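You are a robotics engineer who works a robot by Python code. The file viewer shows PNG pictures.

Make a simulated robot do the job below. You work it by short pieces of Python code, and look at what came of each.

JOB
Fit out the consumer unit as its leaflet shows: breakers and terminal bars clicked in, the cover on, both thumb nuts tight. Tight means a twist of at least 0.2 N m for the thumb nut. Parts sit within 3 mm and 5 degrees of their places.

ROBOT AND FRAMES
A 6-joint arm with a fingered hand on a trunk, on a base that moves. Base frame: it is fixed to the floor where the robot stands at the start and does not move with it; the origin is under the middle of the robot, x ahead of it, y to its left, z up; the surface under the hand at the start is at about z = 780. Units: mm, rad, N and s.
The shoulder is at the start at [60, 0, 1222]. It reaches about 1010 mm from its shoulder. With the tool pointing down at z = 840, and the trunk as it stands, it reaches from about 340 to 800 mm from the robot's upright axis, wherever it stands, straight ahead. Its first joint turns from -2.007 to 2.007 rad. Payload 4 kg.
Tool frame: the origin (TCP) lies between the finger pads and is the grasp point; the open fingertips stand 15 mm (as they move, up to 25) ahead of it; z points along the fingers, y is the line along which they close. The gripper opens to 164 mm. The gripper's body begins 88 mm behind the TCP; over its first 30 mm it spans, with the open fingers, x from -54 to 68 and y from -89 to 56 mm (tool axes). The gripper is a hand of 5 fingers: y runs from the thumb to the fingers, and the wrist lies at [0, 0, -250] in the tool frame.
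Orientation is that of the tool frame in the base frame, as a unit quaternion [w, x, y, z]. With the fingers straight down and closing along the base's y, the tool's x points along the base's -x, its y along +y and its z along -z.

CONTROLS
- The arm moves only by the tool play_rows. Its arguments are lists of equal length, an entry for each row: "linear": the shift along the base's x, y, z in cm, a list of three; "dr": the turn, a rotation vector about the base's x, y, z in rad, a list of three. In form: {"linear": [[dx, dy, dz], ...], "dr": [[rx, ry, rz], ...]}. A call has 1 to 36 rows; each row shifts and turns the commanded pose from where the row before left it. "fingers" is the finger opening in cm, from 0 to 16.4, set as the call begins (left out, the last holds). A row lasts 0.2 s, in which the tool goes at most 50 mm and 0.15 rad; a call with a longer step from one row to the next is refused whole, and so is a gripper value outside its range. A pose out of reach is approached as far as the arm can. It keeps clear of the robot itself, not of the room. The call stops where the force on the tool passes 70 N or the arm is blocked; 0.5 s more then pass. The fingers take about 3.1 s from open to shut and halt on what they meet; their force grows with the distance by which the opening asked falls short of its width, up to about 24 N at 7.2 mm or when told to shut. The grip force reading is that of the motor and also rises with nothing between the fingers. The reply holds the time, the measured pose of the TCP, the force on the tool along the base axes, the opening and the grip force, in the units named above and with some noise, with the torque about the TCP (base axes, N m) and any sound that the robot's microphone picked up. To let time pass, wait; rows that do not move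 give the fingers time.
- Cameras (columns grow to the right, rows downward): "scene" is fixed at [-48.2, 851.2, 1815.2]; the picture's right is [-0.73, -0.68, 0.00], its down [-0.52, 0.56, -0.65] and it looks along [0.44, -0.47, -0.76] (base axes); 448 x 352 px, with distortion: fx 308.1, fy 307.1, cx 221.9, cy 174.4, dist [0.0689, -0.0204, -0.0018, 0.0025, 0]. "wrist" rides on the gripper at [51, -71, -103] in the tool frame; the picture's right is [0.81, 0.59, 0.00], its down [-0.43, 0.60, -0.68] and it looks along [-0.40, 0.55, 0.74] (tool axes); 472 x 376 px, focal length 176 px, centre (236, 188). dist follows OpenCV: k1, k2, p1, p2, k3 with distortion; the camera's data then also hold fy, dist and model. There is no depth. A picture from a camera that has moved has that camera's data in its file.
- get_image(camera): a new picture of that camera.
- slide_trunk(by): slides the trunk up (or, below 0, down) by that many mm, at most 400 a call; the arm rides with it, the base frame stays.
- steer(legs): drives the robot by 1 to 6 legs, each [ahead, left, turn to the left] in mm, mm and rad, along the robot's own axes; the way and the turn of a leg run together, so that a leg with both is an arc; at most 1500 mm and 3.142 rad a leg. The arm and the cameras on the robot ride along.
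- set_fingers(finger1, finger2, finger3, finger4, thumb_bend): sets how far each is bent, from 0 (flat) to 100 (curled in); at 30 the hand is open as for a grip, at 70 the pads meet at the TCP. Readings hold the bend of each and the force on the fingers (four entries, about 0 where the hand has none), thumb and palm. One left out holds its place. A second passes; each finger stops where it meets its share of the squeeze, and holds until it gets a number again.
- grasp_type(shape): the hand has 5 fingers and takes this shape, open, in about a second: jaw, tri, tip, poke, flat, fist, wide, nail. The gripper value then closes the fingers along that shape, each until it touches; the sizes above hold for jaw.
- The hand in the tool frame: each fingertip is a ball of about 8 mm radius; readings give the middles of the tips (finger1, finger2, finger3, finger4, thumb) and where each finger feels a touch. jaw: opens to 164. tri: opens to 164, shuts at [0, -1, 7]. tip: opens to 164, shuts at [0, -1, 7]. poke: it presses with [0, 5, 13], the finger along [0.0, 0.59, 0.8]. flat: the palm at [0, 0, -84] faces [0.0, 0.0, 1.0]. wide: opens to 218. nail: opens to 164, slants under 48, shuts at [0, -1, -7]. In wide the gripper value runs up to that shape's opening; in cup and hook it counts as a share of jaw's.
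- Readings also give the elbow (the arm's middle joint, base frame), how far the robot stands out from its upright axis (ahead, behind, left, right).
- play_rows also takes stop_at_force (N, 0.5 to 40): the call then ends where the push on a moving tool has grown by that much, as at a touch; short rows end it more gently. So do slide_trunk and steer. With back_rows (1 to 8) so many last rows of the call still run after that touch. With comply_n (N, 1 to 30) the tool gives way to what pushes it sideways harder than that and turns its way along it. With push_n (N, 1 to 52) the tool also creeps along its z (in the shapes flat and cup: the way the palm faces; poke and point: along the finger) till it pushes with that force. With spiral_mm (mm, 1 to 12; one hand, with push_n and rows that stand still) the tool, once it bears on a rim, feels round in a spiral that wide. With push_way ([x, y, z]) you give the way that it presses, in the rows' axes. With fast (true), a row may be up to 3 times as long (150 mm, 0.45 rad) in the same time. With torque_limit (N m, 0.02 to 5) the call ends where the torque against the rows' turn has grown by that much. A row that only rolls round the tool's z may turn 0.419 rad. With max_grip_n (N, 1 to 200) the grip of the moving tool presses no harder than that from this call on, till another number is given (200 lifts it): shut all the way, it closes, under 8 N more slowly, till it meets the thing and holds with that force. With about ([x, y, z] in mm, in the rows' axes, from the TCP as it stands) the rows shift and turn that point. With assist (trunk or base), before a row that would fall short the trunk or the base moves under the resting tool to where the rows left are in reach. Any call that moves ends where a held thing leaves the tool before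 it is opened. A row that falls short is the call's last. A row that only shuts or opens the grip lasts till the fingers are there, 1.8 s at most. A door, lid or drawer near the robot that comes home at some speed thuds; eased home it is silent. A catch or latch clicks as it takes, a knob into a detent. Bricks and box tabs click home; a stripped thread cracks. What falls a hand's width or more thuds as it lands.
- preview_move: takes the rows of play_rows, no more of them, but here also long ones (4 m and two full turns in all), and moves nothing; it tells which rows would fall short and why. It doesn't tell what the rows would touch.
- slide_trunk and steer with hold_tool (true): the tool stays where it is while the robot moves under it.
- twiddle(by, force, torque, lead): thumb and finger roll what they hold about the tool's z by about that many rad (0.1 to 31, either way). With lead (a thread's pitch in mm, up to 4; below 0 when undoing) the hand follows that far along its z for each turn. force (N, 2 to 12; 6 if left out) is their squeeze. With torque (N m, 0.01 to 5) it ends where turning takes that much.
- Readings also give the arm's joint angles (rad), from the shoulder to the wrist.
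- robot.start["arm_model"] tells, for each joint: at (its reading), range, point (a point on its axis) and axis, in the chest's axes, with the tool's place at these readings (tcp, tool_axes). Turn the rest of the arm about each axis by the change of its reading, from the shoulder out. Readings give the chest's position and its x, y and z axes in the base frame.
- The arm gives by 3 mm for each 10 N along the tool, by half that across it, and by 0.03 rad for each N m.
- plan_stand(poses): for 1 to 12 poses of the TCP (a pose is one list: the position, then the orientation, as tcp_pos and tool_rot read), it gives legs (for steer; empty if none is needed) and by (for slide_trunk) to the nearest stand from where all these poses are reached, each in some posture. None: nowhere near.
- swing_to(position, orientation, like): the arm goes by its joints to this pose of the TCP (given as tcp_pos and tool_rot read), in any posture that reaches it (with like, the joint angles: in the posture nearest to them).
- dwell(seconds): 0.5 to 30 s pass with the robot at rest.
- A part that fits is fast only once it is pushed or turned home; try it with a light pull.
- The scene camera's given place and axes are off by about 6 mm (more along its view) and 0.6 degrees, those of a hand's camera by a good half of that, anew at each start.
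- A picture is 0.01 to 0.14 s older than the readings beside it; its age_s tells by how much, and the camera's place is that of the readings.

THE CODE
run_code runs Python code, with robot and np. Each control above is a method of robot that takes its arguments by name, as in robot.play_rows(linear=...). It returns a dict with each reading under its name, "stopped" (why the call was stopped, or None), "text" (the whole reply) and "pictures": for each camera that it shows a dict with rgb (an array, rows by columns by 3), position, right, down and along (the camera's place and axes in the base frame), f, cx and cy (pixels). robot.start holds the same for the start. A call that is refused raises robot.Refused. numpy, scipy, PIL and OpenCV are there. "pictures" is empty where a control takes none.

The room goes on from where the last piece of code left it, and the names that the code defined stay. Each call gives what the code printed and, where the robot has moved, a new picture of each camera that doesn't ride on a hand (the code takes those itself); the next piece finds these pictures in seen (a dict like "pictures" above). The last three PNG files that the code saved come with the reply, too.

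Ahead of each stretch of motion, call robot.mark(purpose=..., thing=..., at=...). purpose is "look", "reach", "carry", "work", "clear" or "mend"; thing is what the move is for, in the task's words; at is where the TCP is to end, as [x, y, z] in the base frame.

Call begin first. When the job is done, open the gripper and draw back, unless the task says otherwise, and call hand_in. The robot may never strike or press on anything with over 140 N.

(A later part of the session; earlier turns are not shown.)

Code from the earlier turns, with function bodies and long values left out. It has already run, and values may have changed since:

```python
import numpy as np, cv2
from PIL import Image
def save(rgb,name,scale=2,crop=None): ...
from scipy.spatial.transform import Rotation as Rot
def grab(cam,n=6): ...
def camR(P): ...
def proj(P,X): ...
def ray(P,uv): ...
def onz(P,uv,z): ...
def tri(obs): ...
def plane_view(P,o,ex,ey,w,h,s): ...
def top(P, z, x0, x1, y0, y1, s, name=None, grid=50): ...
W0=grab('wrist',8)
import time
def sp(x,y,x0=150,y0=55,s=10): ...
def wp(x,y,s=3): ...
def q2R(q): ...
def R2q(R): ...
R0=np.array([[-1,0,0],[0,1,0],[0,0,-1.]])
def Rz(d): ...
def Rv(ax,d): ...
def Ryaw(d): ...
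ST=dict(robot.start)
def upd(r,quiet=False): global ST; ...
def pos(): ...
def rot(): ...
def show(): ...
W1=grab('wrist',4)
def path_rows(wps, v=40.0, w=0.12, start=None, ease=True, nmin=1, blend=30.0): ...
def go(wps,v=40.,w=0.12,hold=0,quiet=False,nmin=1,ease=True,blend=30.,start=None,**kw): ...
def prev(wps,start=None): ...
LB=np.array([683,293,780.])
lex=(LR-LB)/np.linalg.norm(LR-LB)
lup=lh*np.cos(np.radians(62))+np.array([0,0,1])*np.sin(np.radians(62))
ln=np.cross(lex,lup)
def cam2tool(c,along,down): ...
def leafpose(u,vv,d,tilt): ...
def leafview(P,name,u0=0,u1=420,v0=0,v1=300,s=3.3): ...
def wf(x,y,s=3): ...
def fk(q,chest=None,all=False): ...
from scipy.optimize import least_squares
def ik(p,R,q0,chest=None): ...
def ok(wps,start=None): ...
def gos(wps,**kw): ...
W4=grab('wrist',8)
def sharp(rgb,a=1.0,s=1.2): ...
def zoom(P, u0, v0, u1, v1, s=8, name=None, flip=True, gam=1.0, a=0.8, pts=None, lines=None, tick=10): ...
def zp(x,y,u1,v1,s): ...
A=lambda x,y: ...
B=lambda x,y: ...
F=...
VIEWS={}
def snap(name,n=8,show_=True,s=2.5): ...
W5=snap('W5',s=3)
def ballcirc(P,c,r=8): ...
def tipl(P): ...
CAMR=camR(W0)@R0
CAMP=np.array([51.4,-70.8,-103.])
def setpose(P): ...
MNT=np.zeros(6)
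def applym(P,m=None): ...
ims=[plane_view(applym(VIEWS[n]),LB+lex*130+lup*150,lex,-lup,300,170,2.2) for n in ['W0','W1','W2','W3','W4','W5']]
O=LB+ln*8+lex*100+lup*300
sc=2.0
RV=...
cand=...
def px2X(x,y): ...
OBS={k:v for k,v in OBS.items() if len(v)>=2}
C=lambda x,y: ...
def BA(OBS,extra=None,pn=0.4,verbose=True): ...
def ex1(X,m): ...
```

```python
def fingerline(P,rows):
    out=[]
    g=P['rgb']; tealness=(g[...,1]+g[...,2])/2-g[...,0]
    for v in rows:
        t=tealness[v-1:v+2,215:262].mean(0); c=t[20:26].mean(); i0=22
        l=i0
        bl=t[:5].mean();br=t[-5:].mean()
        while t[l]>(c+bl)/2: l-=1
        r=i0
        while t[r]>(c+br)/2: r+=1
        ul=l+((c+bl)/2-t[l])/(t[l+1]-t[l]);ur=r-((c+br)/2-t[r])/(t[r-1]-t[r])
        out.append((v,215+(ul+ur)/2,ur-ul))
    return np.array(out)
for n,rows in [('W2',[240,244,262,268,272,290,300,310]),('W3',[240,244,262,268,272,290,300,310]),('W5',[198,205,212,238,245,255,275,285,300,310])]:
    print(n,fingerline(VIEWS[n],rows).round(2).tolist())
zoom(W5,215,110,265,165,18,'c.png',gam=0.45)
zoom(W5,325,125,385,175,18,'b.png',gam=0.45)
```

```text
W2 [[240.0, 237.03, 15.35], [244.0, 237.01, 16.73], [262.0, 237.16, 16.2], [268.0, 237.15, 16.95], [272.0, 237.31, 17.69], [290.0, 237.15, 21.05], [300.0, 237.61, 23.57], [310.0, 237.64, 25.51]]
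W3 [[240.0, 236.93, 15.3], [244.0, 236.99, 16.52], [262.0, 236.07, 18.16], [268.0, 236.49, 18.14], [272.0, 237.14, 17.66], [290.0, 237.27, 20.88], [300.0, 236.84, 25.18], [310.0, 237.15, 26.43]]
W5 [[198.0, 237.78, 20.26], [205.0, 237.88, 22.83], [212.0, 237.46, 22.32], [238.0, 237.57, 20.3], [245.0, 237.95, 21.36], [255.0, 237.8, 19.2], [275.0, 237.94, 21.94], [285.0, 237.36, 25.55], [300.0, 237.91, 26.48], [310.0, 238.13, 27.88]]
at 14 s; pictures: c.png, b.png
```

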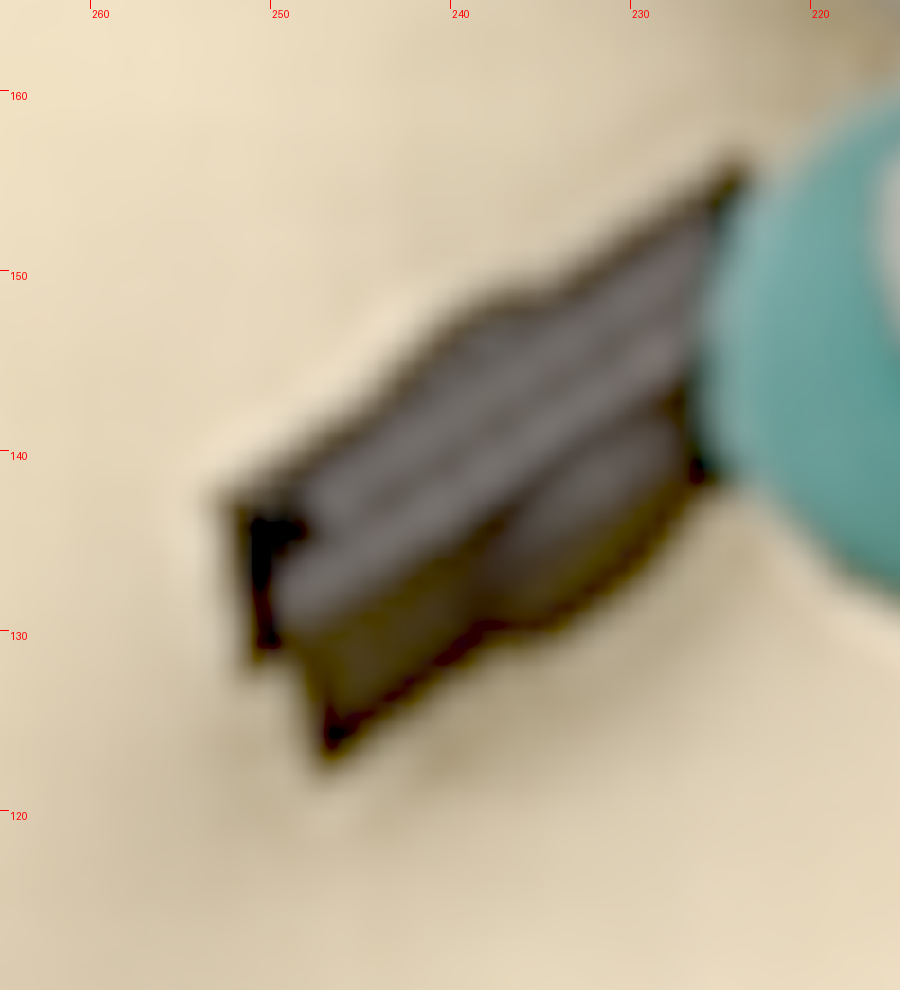

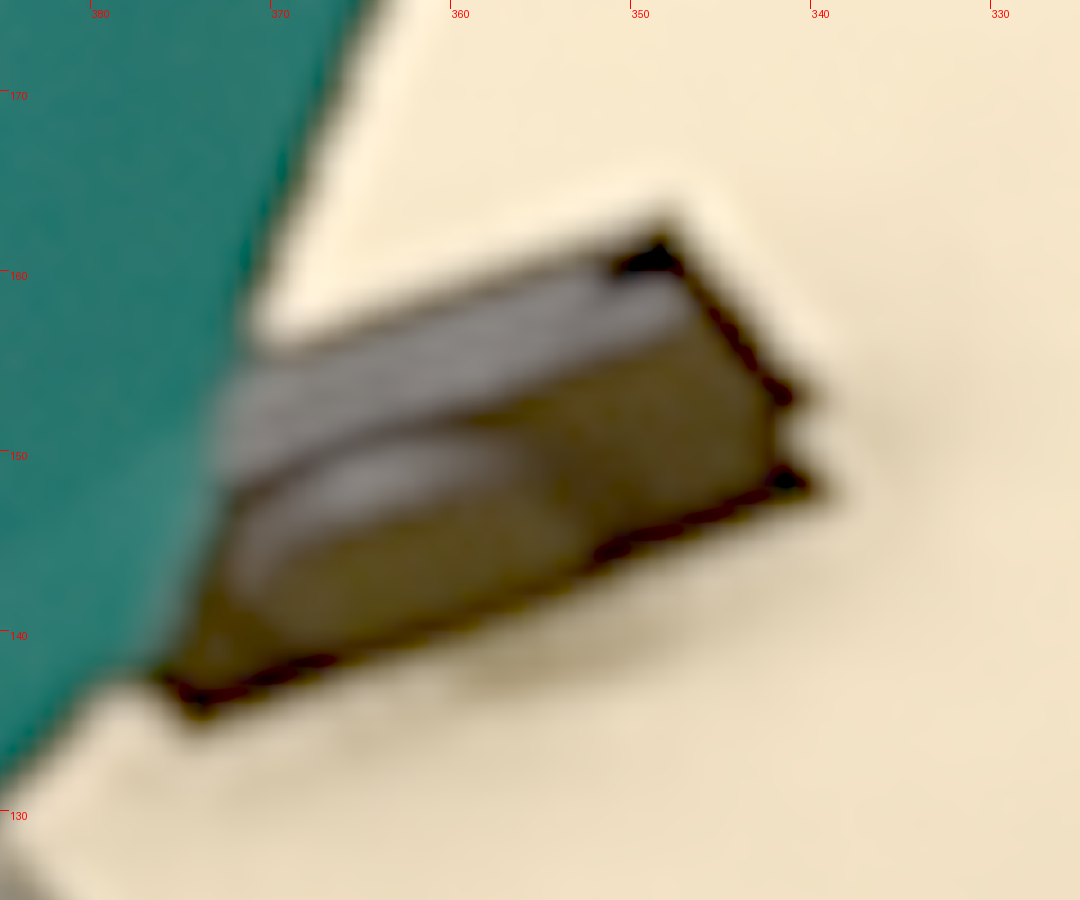

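```python
def ex2(X,m):
    out=ex1(X,m)
    P=applym(W5,m)
    for rr,z,u in [(90,7,237.0),(26,6,237.75),(62,-35,237.9)]:
        t=np.array([-0.5878*rr,0.809*rr,z]); out.append((proj(P,W5['pt']+W5['Rt']@t)[0]-u)/0.3)
    return out
m,X=BA(OBS,ex2,verbose=False); MNT=m
def box(lo,hi,lab): 
    lo=np.array(lo,float);hi=np.array(hi,float); return dict(t='b',c=(lo+hi)/2,h=np.abs(hi-lo)/2,R=np.eye(3),lab=lab)
def cyl(c,r,hl,ax,lab):
    R={2:np.eye(3),1:np.array([[1,0,0],[0,0,1],[0,-1,0.]]),0:np.array([[0,0,1],[0,1,0],[-1,0,0.]])}[ax]
    return dict(t='c',c=np.array(c,float),r=r,hl=hl,R=R,lab=lab)
def xf(prims,R,t):
    return [dict(p,c=R@p['c']+t,R=R@p['R']) for p in prims]
def corners(p):
    if p['t']=='b': h=p['h']
    else: h=np.array([p['r'],p['r'],p['hl']])
    s=np.array([[i,j,k] for i in(-1,1) for j in(-1,1) for k in(-1,1)]); return (s*h)@p['R'].T+p['c']
def wire(prims):
    L=[]
    for p in prims:
        if p['t']=='b':
            c=corners(p)
            for i,j in [(0,1),(2,3),(4,5),(6,7),(0,2),(1,3),(4,6),(5,7),(0,4),(1,5),(2,6),(3,7)]: L.append([c[i],c[j]])
        else:
            t=np.linspace(0,2*np.pi,30)
            for s in(-1,1): L.append(np.c_[p['r']*np.cos(t),p['r']*np.sin(t),np.full(30,s*p['hl'])]@p['R'].T+p['c'])
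    return L
def render(P,roi,prims,ss=3):
    u0,v0,u1,v1=roi
    us=u0-0.5+(np.arange((u1-u0)*ss)+0.5)/ss; vs=v0-0.5+(np.arange((v1-v0)*ss)+0.5)/ss
    key=(roi,ss)
    if key not in JIT:
        rs=np.random.RandomState(0); uu,vv=np.meshgrid(us,vs)
        JIT[key]=(uu+(rs.rand(*uu.shape)-0.5)/ss,vv+(rs.rand(*uu.shape)-0.5)/ss)
    uu,vv=JIT[key]
    if 'dist' in P:
        K=np.array([[P['f'],0,P['cx']],[0,P['fy'],P['cy']],[0,0,1]])
        n=cv2.undistortPoints(np.stack([uu,vv],-1).reshape(-1,1,2),K,np.array(P['dist'])).reshape(uu.shape+(2,)); D=np.concatenate([n,np.ones(uu.shape+(1,))],-1)
    else: D=np.stack([(uu-P['cx'])/P['f'],(vv-P['cy'])/P['f'],np.ones_like(uu)],-1)
    D=(D@camR(P)).astype(np.float32); zb=np.full(uu.shape,1e9,np.float32); lab=np.zeros(uu.shape,np.int32)
    for p in prims:
        q=proj(P,corners(p)); i0=max(int((q[:,0].min()-u0-1)*ss),0);i1=min(int((q[:,0].max()-u0+2)*ss),uu.shape[1]);j0=max(int((q[:,1].min()-v0-1)*ss),0);j1=min(int((q[:,1].max()-v0+2)*ss),uu.shape[0])
        if i1<=i0 or j1<=j0: continue
        d=D[j0:j1,i0:i1]@p['R'].astype(np.float32); o=(p['R'].T@(P['position']-p['c'])).astype(np.float32)
        d=np.where(np.abs(d)<1e-7,1e-7,d)
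        if p['t']=='b':
            sg=np.sign(d);h=p['h'].astype(np.float32);tn=(-sg*h-o)/d;tf=(sg*h-o)/d
            t=tn.max(-1);hit=(t<tf.min(-1))&(t>0);f=tn.argmax(-1)
        else:
            a=d[...,0]**2+d[...,1]**2;b=o[0]*d[...,0]+o[1]*d[...,1];c=o[0]**2+o[1]**2-p['r']**2;ds=b*b-a*c;sq=np.sqrt(np.maximum(ds,0))
            t1=(-b-sq)/a;t2=(-b+sq)/a;sg=np.sign(d[...,2]);z1=(-sg*p['hl']-o[2])/d[...,2];z2=(sg*p['hl']-o[2])/d[...,2]
            t=np.maximum(t1,z1);hit=(ds>0)&(t<np.minimum(t2,z2))&(t>0)
            ang=np.arctan2(o[1]+t*d[...,1],o[0]+t*d[...,0]);f=np.where(z1>t1,0,1+((ang+np.pi)/(2*np.pi)*8).astype(int)%8)
        Z=zb[j0:j1,i0:i1];Lb=lab[j0:j1,i0:i1];mk=hit&(t<Z);Z[mk]=t[mk];Lb[mk]=p['lab']*10+f[mk]
    return lab
JIT={}
def design(lab,ss,sig,labs=None):
    H,W=lab.shape[0]//ss,lab.shape[1]//ss
    labs=np.unique(lab) if labs is None else labs
    idx=np.searchsorted(labs,lab); idx=np.clip(idx,0,len(labs)-1)
    pix=(np.arange(lab.shape[0])//ss)[:,None]*W+(np.arange(lab.shape[1])//ss)[None,:]
    cov=np.bincount((idx*H*W+pix).ravel(),minlength=len(labs)*H*W).reshape(len(labs),H,W).astype(np.float32)/ss/ss
    yy,xx=np.mgrid[0:H,0:W];xx=(xx/W-0.5).astype(np.float32);yy=(yy/H-0.5).astype(np.float32);cols=[]
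    for l,c in zip(labs,cov):
        c=cv2.GaussianBlur(c,(0,0),sig);cols.append(c)
        if c.sum()>150: cols+=[c*xx,c*yy]
        if c.sum()>800: cols+=[c*xx*xx,c*yy*yy,c*xx*yy]
    return np.stack(cols,-1).reshape(H*W,-1)
def teal(P,dil=3):
    g=P['rgb'];mk=((g[...,1]-g[...,0]>18)&(g[...,2]-g[...,0]>12)&(np.abs(g[...,1]-g[...,2])<0.35*(g[...,1]-g[...,0])+4)).astype(np.uint8)
    return cv2.dilate(mk,np.ones((2*dil+1,)*2,np.uint8))>0
def fit(fn,x0,views,free=None,step=None,prior=None,iters=8,ss=3,sig=0.85,band=4,name=None,s=8,gam=0.6,verbose=True,cs=14.):
    # views: list of (P, roi or None, [exclusion polygons]); fn(params,P)->prims
    x=dict(x0);free=list(x) if free is None else free;step=step or {};prior=prior or {}
    V=[]
    for v in views:
        P=v[0];roi=v[1] if len(v)>1 else None;Hh,Ww=P['rgb'].shape[:2]
        if roi is None:
            q=proj(P,np.vstack([corners(p) for p in fn(x,P) if p['lab']<50]));roi=(q[:,0].min()-8,q[:,1].min()-8,q[:,0].max()+9,q[:,1].max()+9)
        roi=(int(max(roi[0],0)),int(max(roi[1],0)),int(min(roi[2],Ww)),int(min(roi[3],Hh)))
        ex=teal(P).astype(np.uint8) if 'dist' not in P else np.zeros((Hh,Ww),np.uint8)
        if 'hand' in P: ex|=P['hand'].astype(np.uint8)
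        for pl in (v[2] if len(v)>2 else []): cv2.fillPoly(ex,[np.array(pl,np.int32)],1)
        V.append([P,roi,P['rgb'][roi[1]:roi[3],roi[0]:roi[2]].reshape(-1,3).astype(np.float32),1-ex[roi[1]:roi[3],roi[0]:roi[2]].ravel().astype(np.float32),None])
    def solve(Ad,I,w):
        Aw=Ad*w[:,None];G=(Aw.T@Aw).astype(float);co=np.linalg.solve(G+0.02*np.eye(len(G)),Aw.T@((I-I.mean(0))*w[:,None]));return Ad@co+I.mean(0)
    def res(x,sg,rew=False):
        out=[]
        for v in V:
            P,roi,I,mk,w=v;lab=render(P,roi,fn(x,P),ss);Ad=design(lab,ss,sg)
            Hh,Ww=roi[3]-roi[1],roi[2]-roi[0]
            I2=I if sg<=sig else cv2.GaussianBlur(I.reshape(Hh,Ww,3),(0,0),np.sqrt(sg*sg-sig*sig)).reshape(-1,3)
            if rew:
                l=lab[ss//2::ss,ss//2::ss];fg=np.where(l>=500,0,l).astype(np.float32);k=np.ones((2*band+1,)*2,np.uint8)
                e=(cv2.dilate(fg,k)!=cv2.erode(fg,k)).ravel()*mk
                w=e.astype(np.float32)
                for _ in range(2):
                    r=np.linalg.norm(solve(Ad,I2,w)-I2,axis=1)/1.7;w=(e/np.sqrt(1+(r/cs)**2)).astype(np.float32)
                v[4]=w
            M=solve(Ad,I2,v[4]);out.append(((M-I2)*v[4][:,None])[v[4]>0].ravel()/25)
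            if rew: v[5:]=[M.reshape(Hh,Ww,3)]
        out.append(np.array([(x[k]-(p[0] if isinstance(p,tuple) else x0[k]))/(p[1] if isinstance(p,tuple) else p) for k,p in prior.items()]))
        return np.concatenate(out)
    for it in range(iters):
        sg=max(sig,[2.0,1.6,1.2][it] if it<3 and iters>5 else 0)
        r=res(x,sg,True);J=[]
        for k in free:
            h=step.get(k,0.3);J.append((res(dict(x,**{k:x[k]+h}),sg)-res(dict(x,**{k:x[k]-h}),sg))/2)
        J=np.array(J).T;Hs=J.T@J;d=-np.linalg.solve(Hs+1e-3*np.eye(len(free)),J.T@r);best=(r@r,x)
        d*=min(1,8/np.abs(d).max())
        for al in (0.5,1,1.8):
            xn=dict(x,**{k:x[k]+al*di*step.get(k,0.3) for k,di in zip(free,d)});rn=res(xn,sg)
            if rn@rn<best[0]: best=(rn@rn,xn)
        x=best[1]
    r=res(x,sig,True);sd=np.sqrt(np.diag(np.linalg.inv(Hs+1e-6*np.eye(len(free)))))
    if verbose: print(' '.join('%s=%.2f(%.2f)'%(k,x[k],e*step.get(k,0.3)) for k,e in zip(free,sd)),'rms %.1f'%(25*r.std()))
    if name:
        rows=[]
        for P,roi,I,mk,w,M in V:
            Hh,Ww=M.shape[:2];I=I.reshape(Hh,Ww,3);M=np.clip(M,0,255)
            im=np.hstack([I[::-1,::-1],M[::-1,::-1],np.clip(128+2*(M-I)*(w.reshape(Hh,Ww,1)>0),0,255)[::-1,::-1]]);im[:,:2*Ww]=255*(im[:,:2*Ww]/255)**gam
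            k=1400/im.shape[1];rows.append(np.clip(cv2.resize(im.astype(np.float32),(1400,int(Hh*k)),interpolation=cv2.INTER_CUBIC),0,255).astype(np.uint8))
        Image.fromarray(np.vstack(rows)).save(name)
    return x
def V_(n): return applym(VIEWS[n])
# part frame: x to the back, y to the left, z up, origin at bottom centre
def grom(g):
    L,T,H,G,Wc=g['L']/2,g['T']/2,g['H'],g['G']/2,g['Wc']/2
    return [box([-T,-L,0],[-G,L,H],1),box([G,-L,0],[T,L,H],1),box([-G,-Wc,0],[G,Wc,H-0.01],2),cyl([0,0,g['zb']],g['rb'],g['B']/2,0,3)]
def placed(mod): return lambda g,P: xf(mod(g),Rz(g['yaw']),np.array([g['x'],g['y'],g['z']]))
g0=dict(x=445,y=141,z=785,yaw=4,L=39,T=9,H=18,G=4,Wc=32,zb=9,rb=8.5,B=16)
t0=time.time()
thumb5=[[225,145],[222,135],[210,125],[190,125],[190,170],[212,162],[221,156]]
GR=fit(placed(grom),g0,[(V_('W4'),),(V_('W5'),None,[thumb5]),(V_('W0'),None,[[[290,150],[305,150],[305,175],[290,175]]])],step={'yaw':0.8},name='a.png',prior={'zb':2,'rb':2})
print(time.time()-t0)
```

```text
mount [-4.59  3.04  2.4 ] [0.13 0.28 0.1 ] sd [0.73 0.94 1.77] [0.13 0.1  0.08] cost 23.675247958545267
Traceback (most recent call last):
  File "code19", line 136, in <module>
    GR=fit(placed(grom),g0,[(V_('W4'),),(V_('W5'),None,[thumb5]),(V_('W0'),None,[[[290,150],[305,150],[305,175],[290,175]]])],step={'yaw':0.8},name='a.png',prior={'zb':2,'rb':2})
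  File "code19", line 110, in fit
    h=step.get(k,0.3);J.append((res(dict(x,**{k:x[k]+h}),sg)-res(dict(x,**{k:x[k]-h}),sg))/2)
                                ~~~^^^^^^^^^^^^^^^^^^^^^^^^^
  File "code19", line 92, in res
    P,roi,I,mk,w=v;lab=render(P,roi,fn(x,P),ss);Ad=design(lab,ss,sg)
    ^^^^^^^^^^^^
ValueError: too many values to unpack (expected 5)
at 14 s; pictures: none, as the robot has not moved
```

```python
def fit(fn,x0,views,free=None,step=None,prior=None,iters=8,ss=3,sig=0.85,band=4,name=None,s=8,gam=0.6,verbose=True,cs=14.):
    x=dict(x0);free=list(x) if free is None else free;step=dict({'yaw':0.6,'rx':0.8,'ry':0.8},**(step or {}));prior=prior or {}
    V=[]
    for v in views:
        P=v[0];roi=v[1] if len(v)>1 else None;Hh,Ww=P['rgb'].shape[:2]
        if roi is None:
            q=proj(P,np.vstack([corners(p) for p in fn(x,P) if p['lab']<50]));roi=(q[:,0].min()-8,q[:,1].min()-8,q[:,0].max()+9,q[:,1].max()+9)
        roi=(int(max(roi[0],0)),int(max(roi[1],0)),int(min(roi[2],Ww)),int(min(roi[3],Hh)))
        ex=teal(P,2).astype(np.uint8) if 'dist' not in P else np.zeros((Hh,Ww),np.uint8)
        if 'hand' in P: ex|=P['hand'].astype(np.uint8)
        for pl in (v[2] if len(v)>2 else []): cv2.fillPoly(ex,[np.array(pl,np.int32)],1)
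        V.append([P,roi,P['rgb'][roi[1]:roi[3],roi[0]:roi[2]].reshape(-1,3).astype(np.float32),1-ex[roi[1]:roi[3],roi[0]:roi[2]].ravel().astype(np.float32),None,None])
    def solve(Ad,I,w):
        k=w>0;Aw=Ad[k]*w[k,None];G=(Aw.T@Aw).astype(float);mu=I[k].mean(0);co=np.linalg.solve(G+0.02*np.eye(len(G)),Aw.T@((I[k]-mu)*w[k,None]));return Ad@co.astype(np.float32)+mu
    def res(x,sg,rew=False):
        out=[]
        for v in V:
            P,roi,I,mk=v[:4];lab=render(P,roi,fn(x,P),ss);Ad=design(lab,ss,sg)
            Hh,Ww=roi[3]-roi[1],roi[2]-roi[0]
            I2=I if sg<=sig else cv2.GaussianBlur(I.reshape(Hh,Ww,3),(0,0),np.sqrt(sg*sg-sig*sig)).reshape(-1,3)
            if rew:
                l=lab[ss//2::ss,ss//2::ss];fg=np.where(l>=500,0,l).astype(np.float32);k=np.ones((2*band+1,)*2,np.uint8)
                e=(cv2.dilate(fg,k)!=cv2.erode(fg,k)).ravel()*mk
                w=e.astype(np.float32)
                for _ in range(2):
                    r=np.linalg.norm(solve(Ad,I2,w)-I2,axis=1)/1.7;w=(e/np.sqrt(1+(r/cs)**2)).astype(np.float32)
                v[4]=w
            M=solve(Ad,I2,v[4]);out.append(((M-I2)*v[4][:,None])[v[4]>0].ravel()/25)
            if rew: v[5]=M.reshape(Hh,Ww,3)
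        out.append(np.array([(x[k]-(p[0] if isinstance(p,tuple) else x0[k]))/(p[1] if isinstance(p,tuple) else p) for k,p in prior.items()]))
        return np.concatenate(out)
    Hs=np.eye(len(free))
    for it in range(iters):
        sg=max(sig,[2.0,1.6,1.2][it] if it<3 and iters>5 else 0)
        r=res(x,sg,True);J=[]
        for k in free:
            h=step.get(k,0.3);J.append((res(dict(x,**{k:x[k]+h}),sg)-res(dict(x,**{k:x[k]-h}),sg))/2)
        J=np.array(J).T;Hs=J.T@J;d=-np.linalg.solve(Hs+1e-2*np.eye(len(free)),J.T@r);best=(r@r,x)
        d*=min(1,8/max(np.abs(d).max(),1e-9))
        for al in (0.4,1,1.8):
            xn=dict(x,**{k:x[k]+al*di*step.get(k,0.3) for k,di in zip(free,d)});rn=res(xn,sg)
            if rn@rn<best[0]: best=(rn@rn,xn)
        x=best[1]
    r=res(x,sig,True);sd=np.sqrt(np.diag(np.linalg.inv(Hs+1e-6*np.eye(len(free)))))
    if verbose: print(' '.join('%s=%.2f(%.2f)'%(k,x[k],e*step.get(k,0.3)) for k,e in zip(free,sd)),'rms %.1f'%(25*r.std()))
    if name:
        rows=[]
        for P,roi,I,mk,w,M in V:
            Hh,Ww=M.shape[:2];I=I.reshape(Hh,Ww,3);M=np.clip(M,0,255)
            im=np.hstack([I[::-1,::-1],M[::-1,::-1],np.clip(128+2*(M-I)*(w.reshape(Hh,Ww,1)>0),0,255)[::-1,::-1]]);im[:,:2*Ww]=255*(im[:,:2*Ww]/255)**gam
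            k=1400/im.shape[1];rows.append(np.clip(cv2.resize(im.astype(np.float32),(1400,int(Hh*k)),interpolation=cv2.INTER_CUBIC),0,255).astype(np.uint8))
        Image.fromarray(np.vstack(rows)).save(name)
    return x
t0=time.time()
GR=fit(placed(grom),g0,[(V_('W4'),),(V_('W5'),None,[thumb5]),(V_('W0'),None,[[[290,150],[305,150],[305,175],[290,175]]])],name='a.png',prior={'zb':2,'rb':2},iters=10)
print(time.time()-t0)
```

```text
x=446.45(0.04) y=139.79(0.06) z=784.07(0.29) yaw=5.11(0.11) L=36.00(0.14) T=9.28(0.07) H=21.69(0.33) G=3.97(0.16) Wc=28.97(0.35) zb=10.02(0.30) rb=8.43(0.11) B=14.42(0.09) rms 5.6
4.426420450210571
at 14 s; pictures: a.png
```

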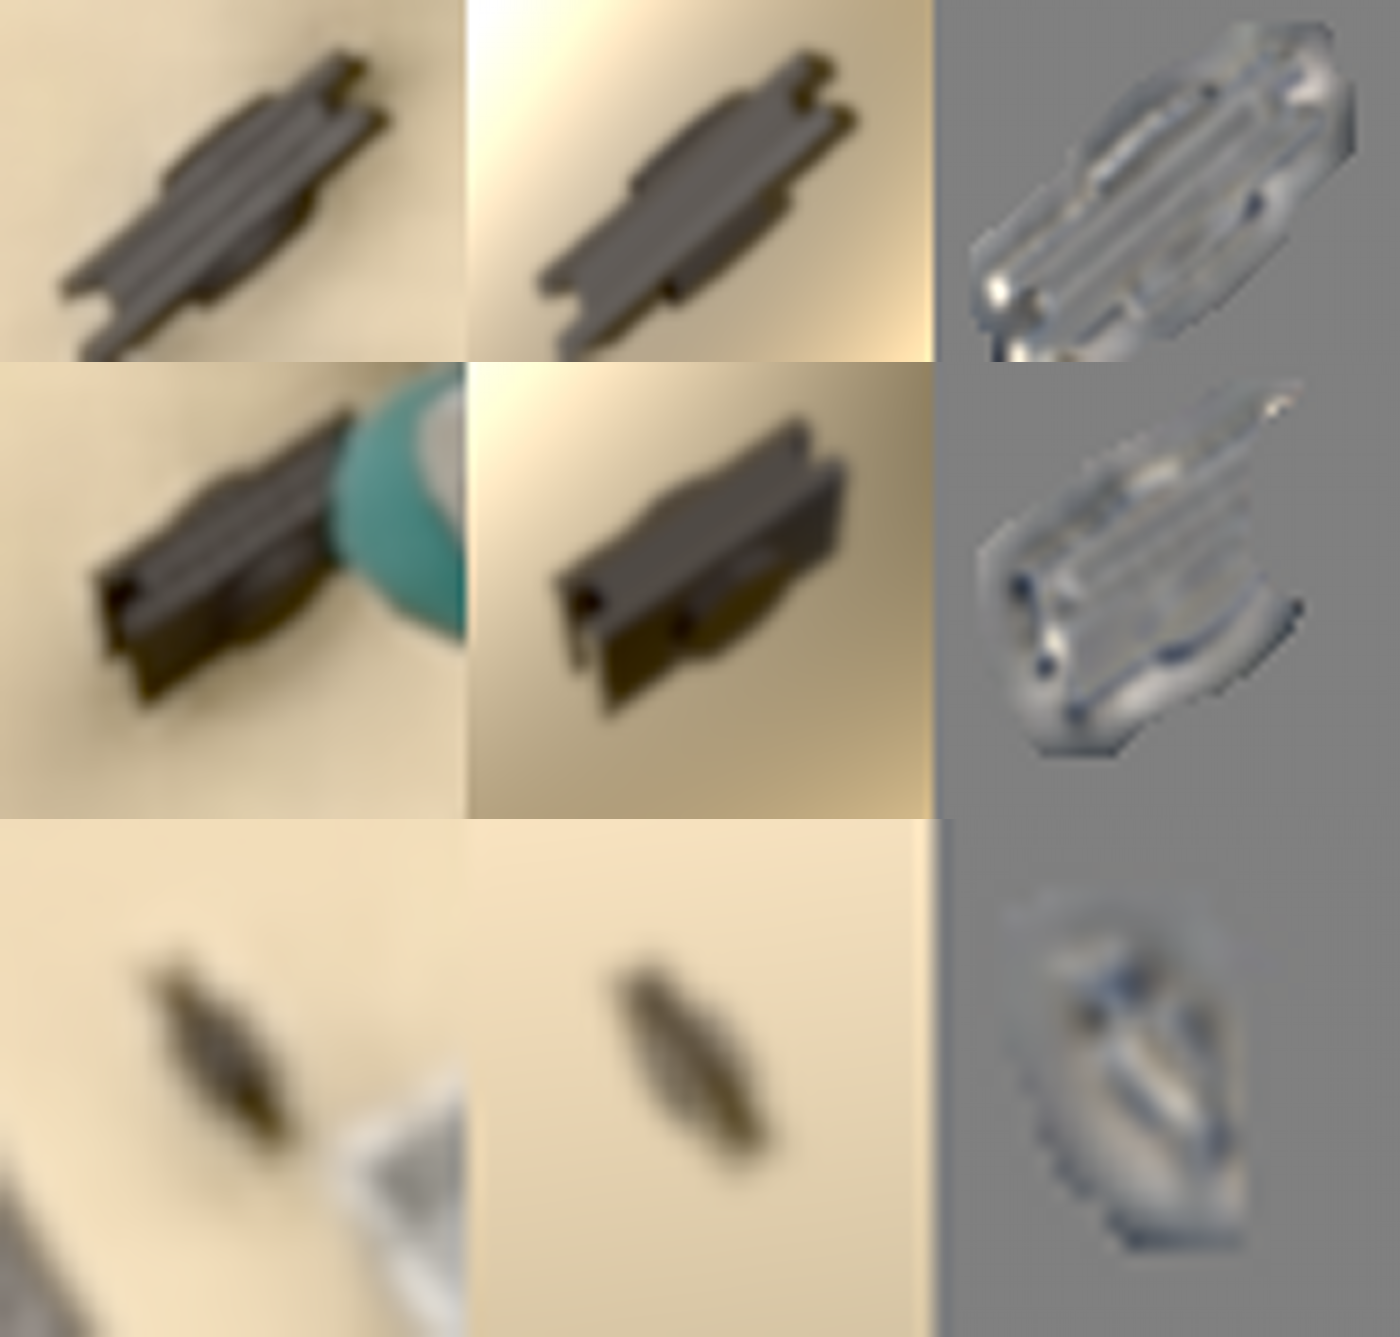

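```python
def base(g):
    D,W,t,H,zf=g['D']/2,g['W']/2,g['t'],g['H'],g['zf']
    P=[box([-D+0.01,-W+0.01,0],[D-0.01,W-0.01,zf],1),box([D-t,-W,0],[D,W,H],2),box([-D,W-t,0],[D,W,H],3),box([-D,-W,0],[D,-W+t,H],4),box([-D,-W,0],[-D+t,W,g['zn']],5)]
    e=[-W]
    for k in(-1,0,1): e+=[g['ny']+k*g['np']-g['nw']/2,g['ny']+k*g['np']+g['nw']/2]
    e+=[W]
    for i in range(4): P.append(box([-D,e[2*i],0],[-D+t,e[2*i+1],H],6))
    for s_,l in((1,7),(-1,8)):
        P.append(box([g['rx_']-g['pd']/2,g['ry_']+s_*g['py'],0],[g['rx_']+g['pd']/2,g['ry_']+s_*(g['py']+g['pt']),g['ph']],l))
        P.append(cyl([g['sx'],s_*g['sy'],g['sh']/2],g['sr'],g['sh']/2,2,l+4))
        P.append(cyl([g['sx'],s_*g['sy'],g['sh2']/2],g['sr2'],g['sh2']/2,2,l+6))
        c=s_*g['hy'];hx=g['hx'];a,b,w=g['hd']/2,g['hl']/2,g['hw']
        P+=[box([hx-a,c-b,0],[hx+a,c+b,g['hf']],l+10),box([hx-a,c-b,0],[hx-a+w,c+b,g['hh']],l+12),box([hx+a-w,c-b,0],[hx+a,c+b,g['hh']],l+14),box([hx-a,c-b,0],[hx+a,c-b+w,g['hh']],l+16),box([hx-a,c+b-w,0],[hx+a,c+b,g['hh']],l+18)]
    P.append(box([g['rx_']-g['rw']/2,g['ry_']-g['py'],g['rh']-2],[g['rx_']+g['rw']/2,g['ry_']+g['py'],g['rh']],9))
    return P
b0=dict(x=545,y=-56.9,z=784,yaw=3.3,D=168,W=316,t=3,H=28,zf=4,zn=8,ny=0,np=70,nw=30,rx_=-14,ry_=0,pd=60,py=108.5,pt=4,ph=50,sx=-14,sy=140,sh=68,sr=8,sh2=84,sr2=2.5,hx=57,hy=55,hd=22,hl=98,hw=2.5,hf=6,hh=14,rw=35,rh=20)
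Lb=wire(placed(base)(b0,None))
zoom(V_('W4'),130,40,330,250,5.5,'a.png',lines=Lb)
zoom(V_('W0'),150,40,330,200,7,'b.png',flip=False,lines=Lb)
zoom(V_('W5'),160,150,290,280,8,'c.png',lines=Lb)
```

```text
at 14 s; pictures: a.png, b.png, c.png
```

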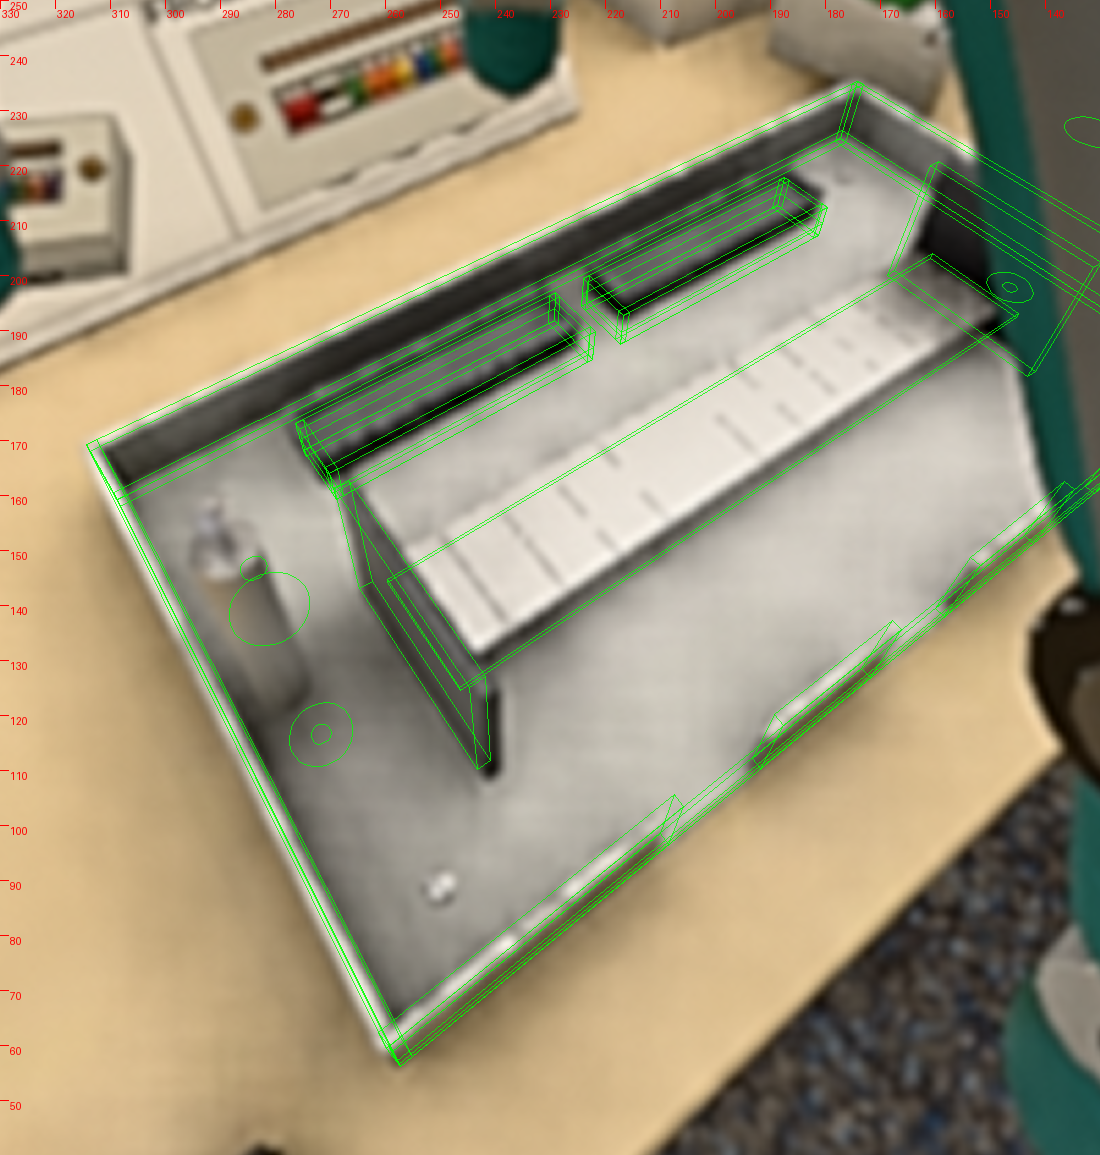

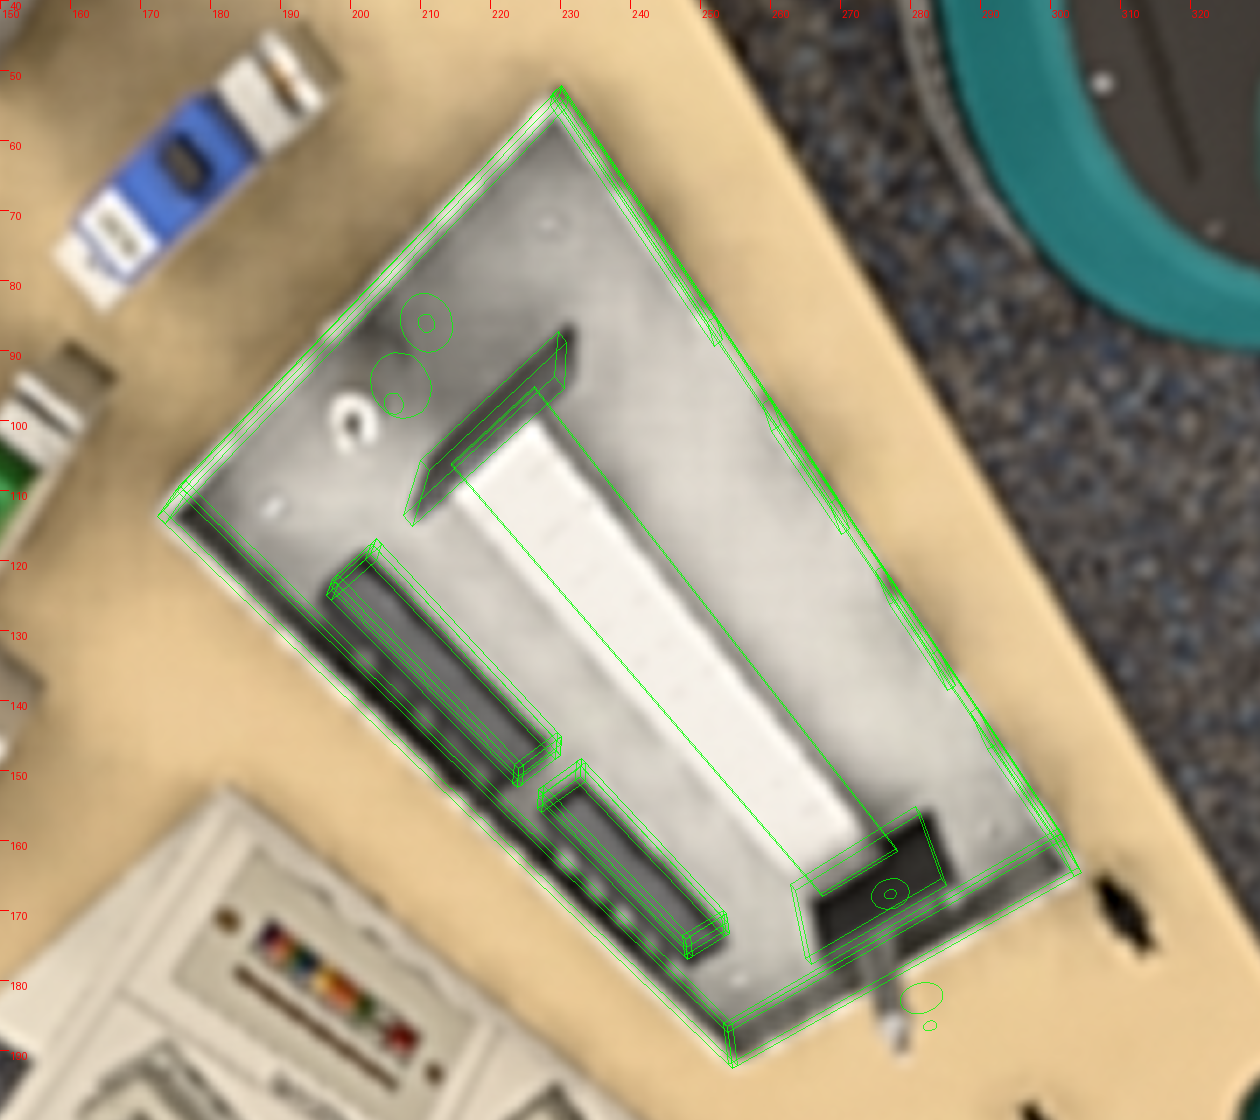

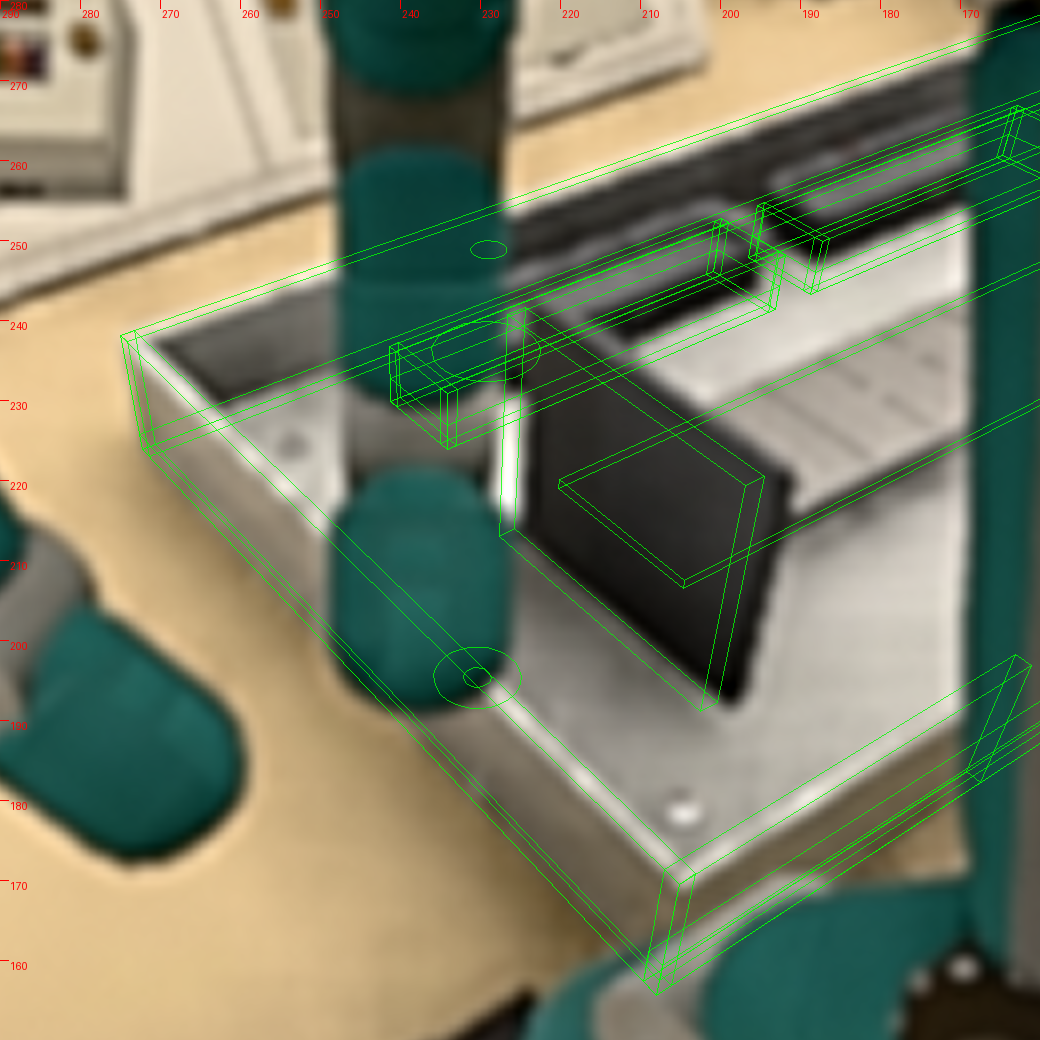

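```python
def hmask(polys):
    m_=np.zeros((376,472),np.uint8)
    for p_ in polys: cv2.fillPoly(m_,[np.array(p_,np.int32)],1)
    return m_>0
OPEN=[[[0,0],[100,15],[135,22],[150,55],[146,135],[160,240],[170,305],[170,376],[0,376]],[[224,230],[250,230],[256,376],[218,376]],[[324,190],[345,185],[365,110],[395,0],[472,0],[472,376],[315,376]],[[0,305],[472,305],[472,376],[0,376]]]
for n in ['W0','W1','W2','W3','W4']: VIEWS[n]['hand']=hmask(OPEN)
VIEWS['W5']['hand']=hmask([[[0,100],[175,110],[185,127],[215,127],[227,140],[225,155],[195,173],[172,173],[172,376],[0,376]],[[225,190],[251,190],[252,376],[222,376]],[[257,185],[272,169],[310,195],[472,0],[472,376],[310,376],[303,240],[275,205]]])
b0.update(py=105.5,sx=0,sh=73,sh2=88,rh=30,hx=60,hd=20,hl=96,hy=56.5,hh=16,hf=8,pd=60,rx_=-14)
t0=time.time()
vb=[(V_('W4'),(140,50,322,242)),(V_('W0'),(166,46,308,196)),(V_('W5'),(170,150,282,272))]
BS=fit(placed(base),b0,vb,name='a.png',iters=9,ss=2,step={'yaw':0.2},prior={'zf':1,'zn':2,'hf':2,'hw':1,'sr2':0.5,'sh2':3,'z':(784,1)},band=3,gam=1)
print(time.time()-t0)
```

```text
x=544.47(0.03) y=-56.14(0.03) z=782.66(0.19) yaw=3.42(0.01) D=168.44(0.05) W=316.27(0.05) t=3.69(0.04) H=29.82(0.20) zf=2.95(0.20) zn=6.63(0.29) ny=0.88(0.18) np=74.49(0.20) nw=28.98(0.31) rx_=-13.52(0.04) ry_=-1.93(0.08) pd=61.76(0.12) py=108.08(0.10) pt=3.66(0.12) ph=54.00(0.25) sx=3.35(0.16) sy=140.03(0.09) sh=73.61(0.35) sr=9.20(0.11) sh2=91.25(0.56) sr2=5.67(0.17) hx=60.65(0.06) hy=56.03(0.07) hd=19.71(0.05) hl=99.28(0.11) hw=1.89(0.09) hf=9.14(0.24) hh=17.74(0.20) rw=35.04(0.04) rh=31.47(0.20) rms 8.2
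104.78255081176758
at 14 s; pictures: a.png
```

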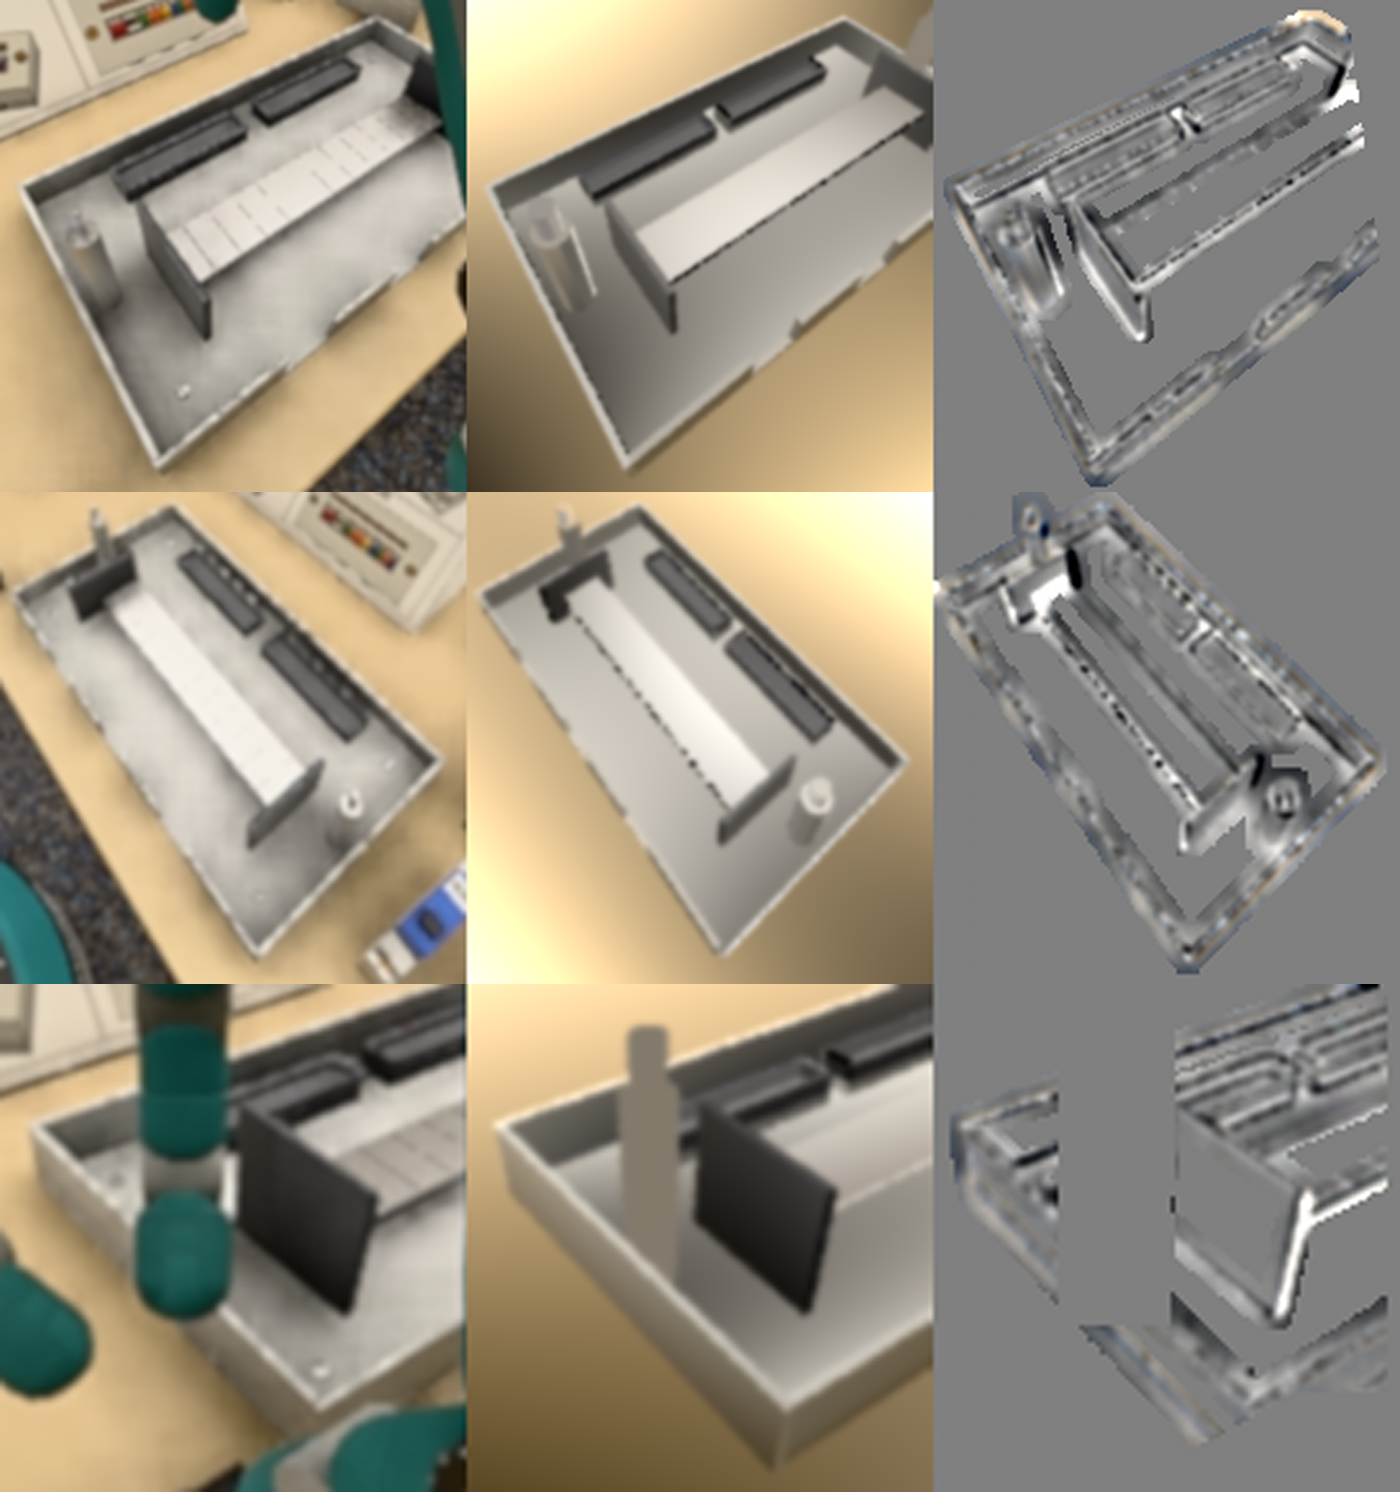

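```python
def tips():
    print('tips',ST['fingertips'],'bend',ST['bend'],'ff',ST['finger forces'])
def grip(op,n=1,**kw):
    return upd(robot.play_rows(linear=[[0,0,0]]*n,dr=[[0,0,0]]*n,fingers=op,**kw))
def nsnap(name,n=8,**kw):
    P=snap(name,n,**kw); setpose(P); return applym(P)
robot.mark(purpose='reach',thing='grommet',at=[447.4,139.9,803])
Rg=Ryaw(-90+GR['yaw'])
gos([([447.4,139.9,818],Rg)],v=20,fingers=3.2,quiet=True)
go([([447.4,139.9,803],Rg)],v=6,stop_at_force=6)
tips()
W6=nsnap('W6',s=3)
```

```text
t 16.6 pos [448.1, 142.0, 804.3] yaw -84.8 z [-0.001 -0.001 -1.   ] F [-0.1, 0.0, 0.5] M [-0.03, 0.0, 0.03] open 32.2 grip 0.0  
   > joints allow a turn about the tool's z of: [2.793, -3.316]
tips [[110.8, -35.3, -8.5], [13.6, 20.0, 7.1], [-13.9, 19.2, 7.2], [-113.3, -36.7, -11.3], [-0.6, -23.7, 5.6]] bend [0.0, 62.0, 62.0, 0.0, 62.0] ff [0.0, 0.0, 0.0, 0.1, 0.1, 0.0]
at 17 s; pictures: scene, w.png
```

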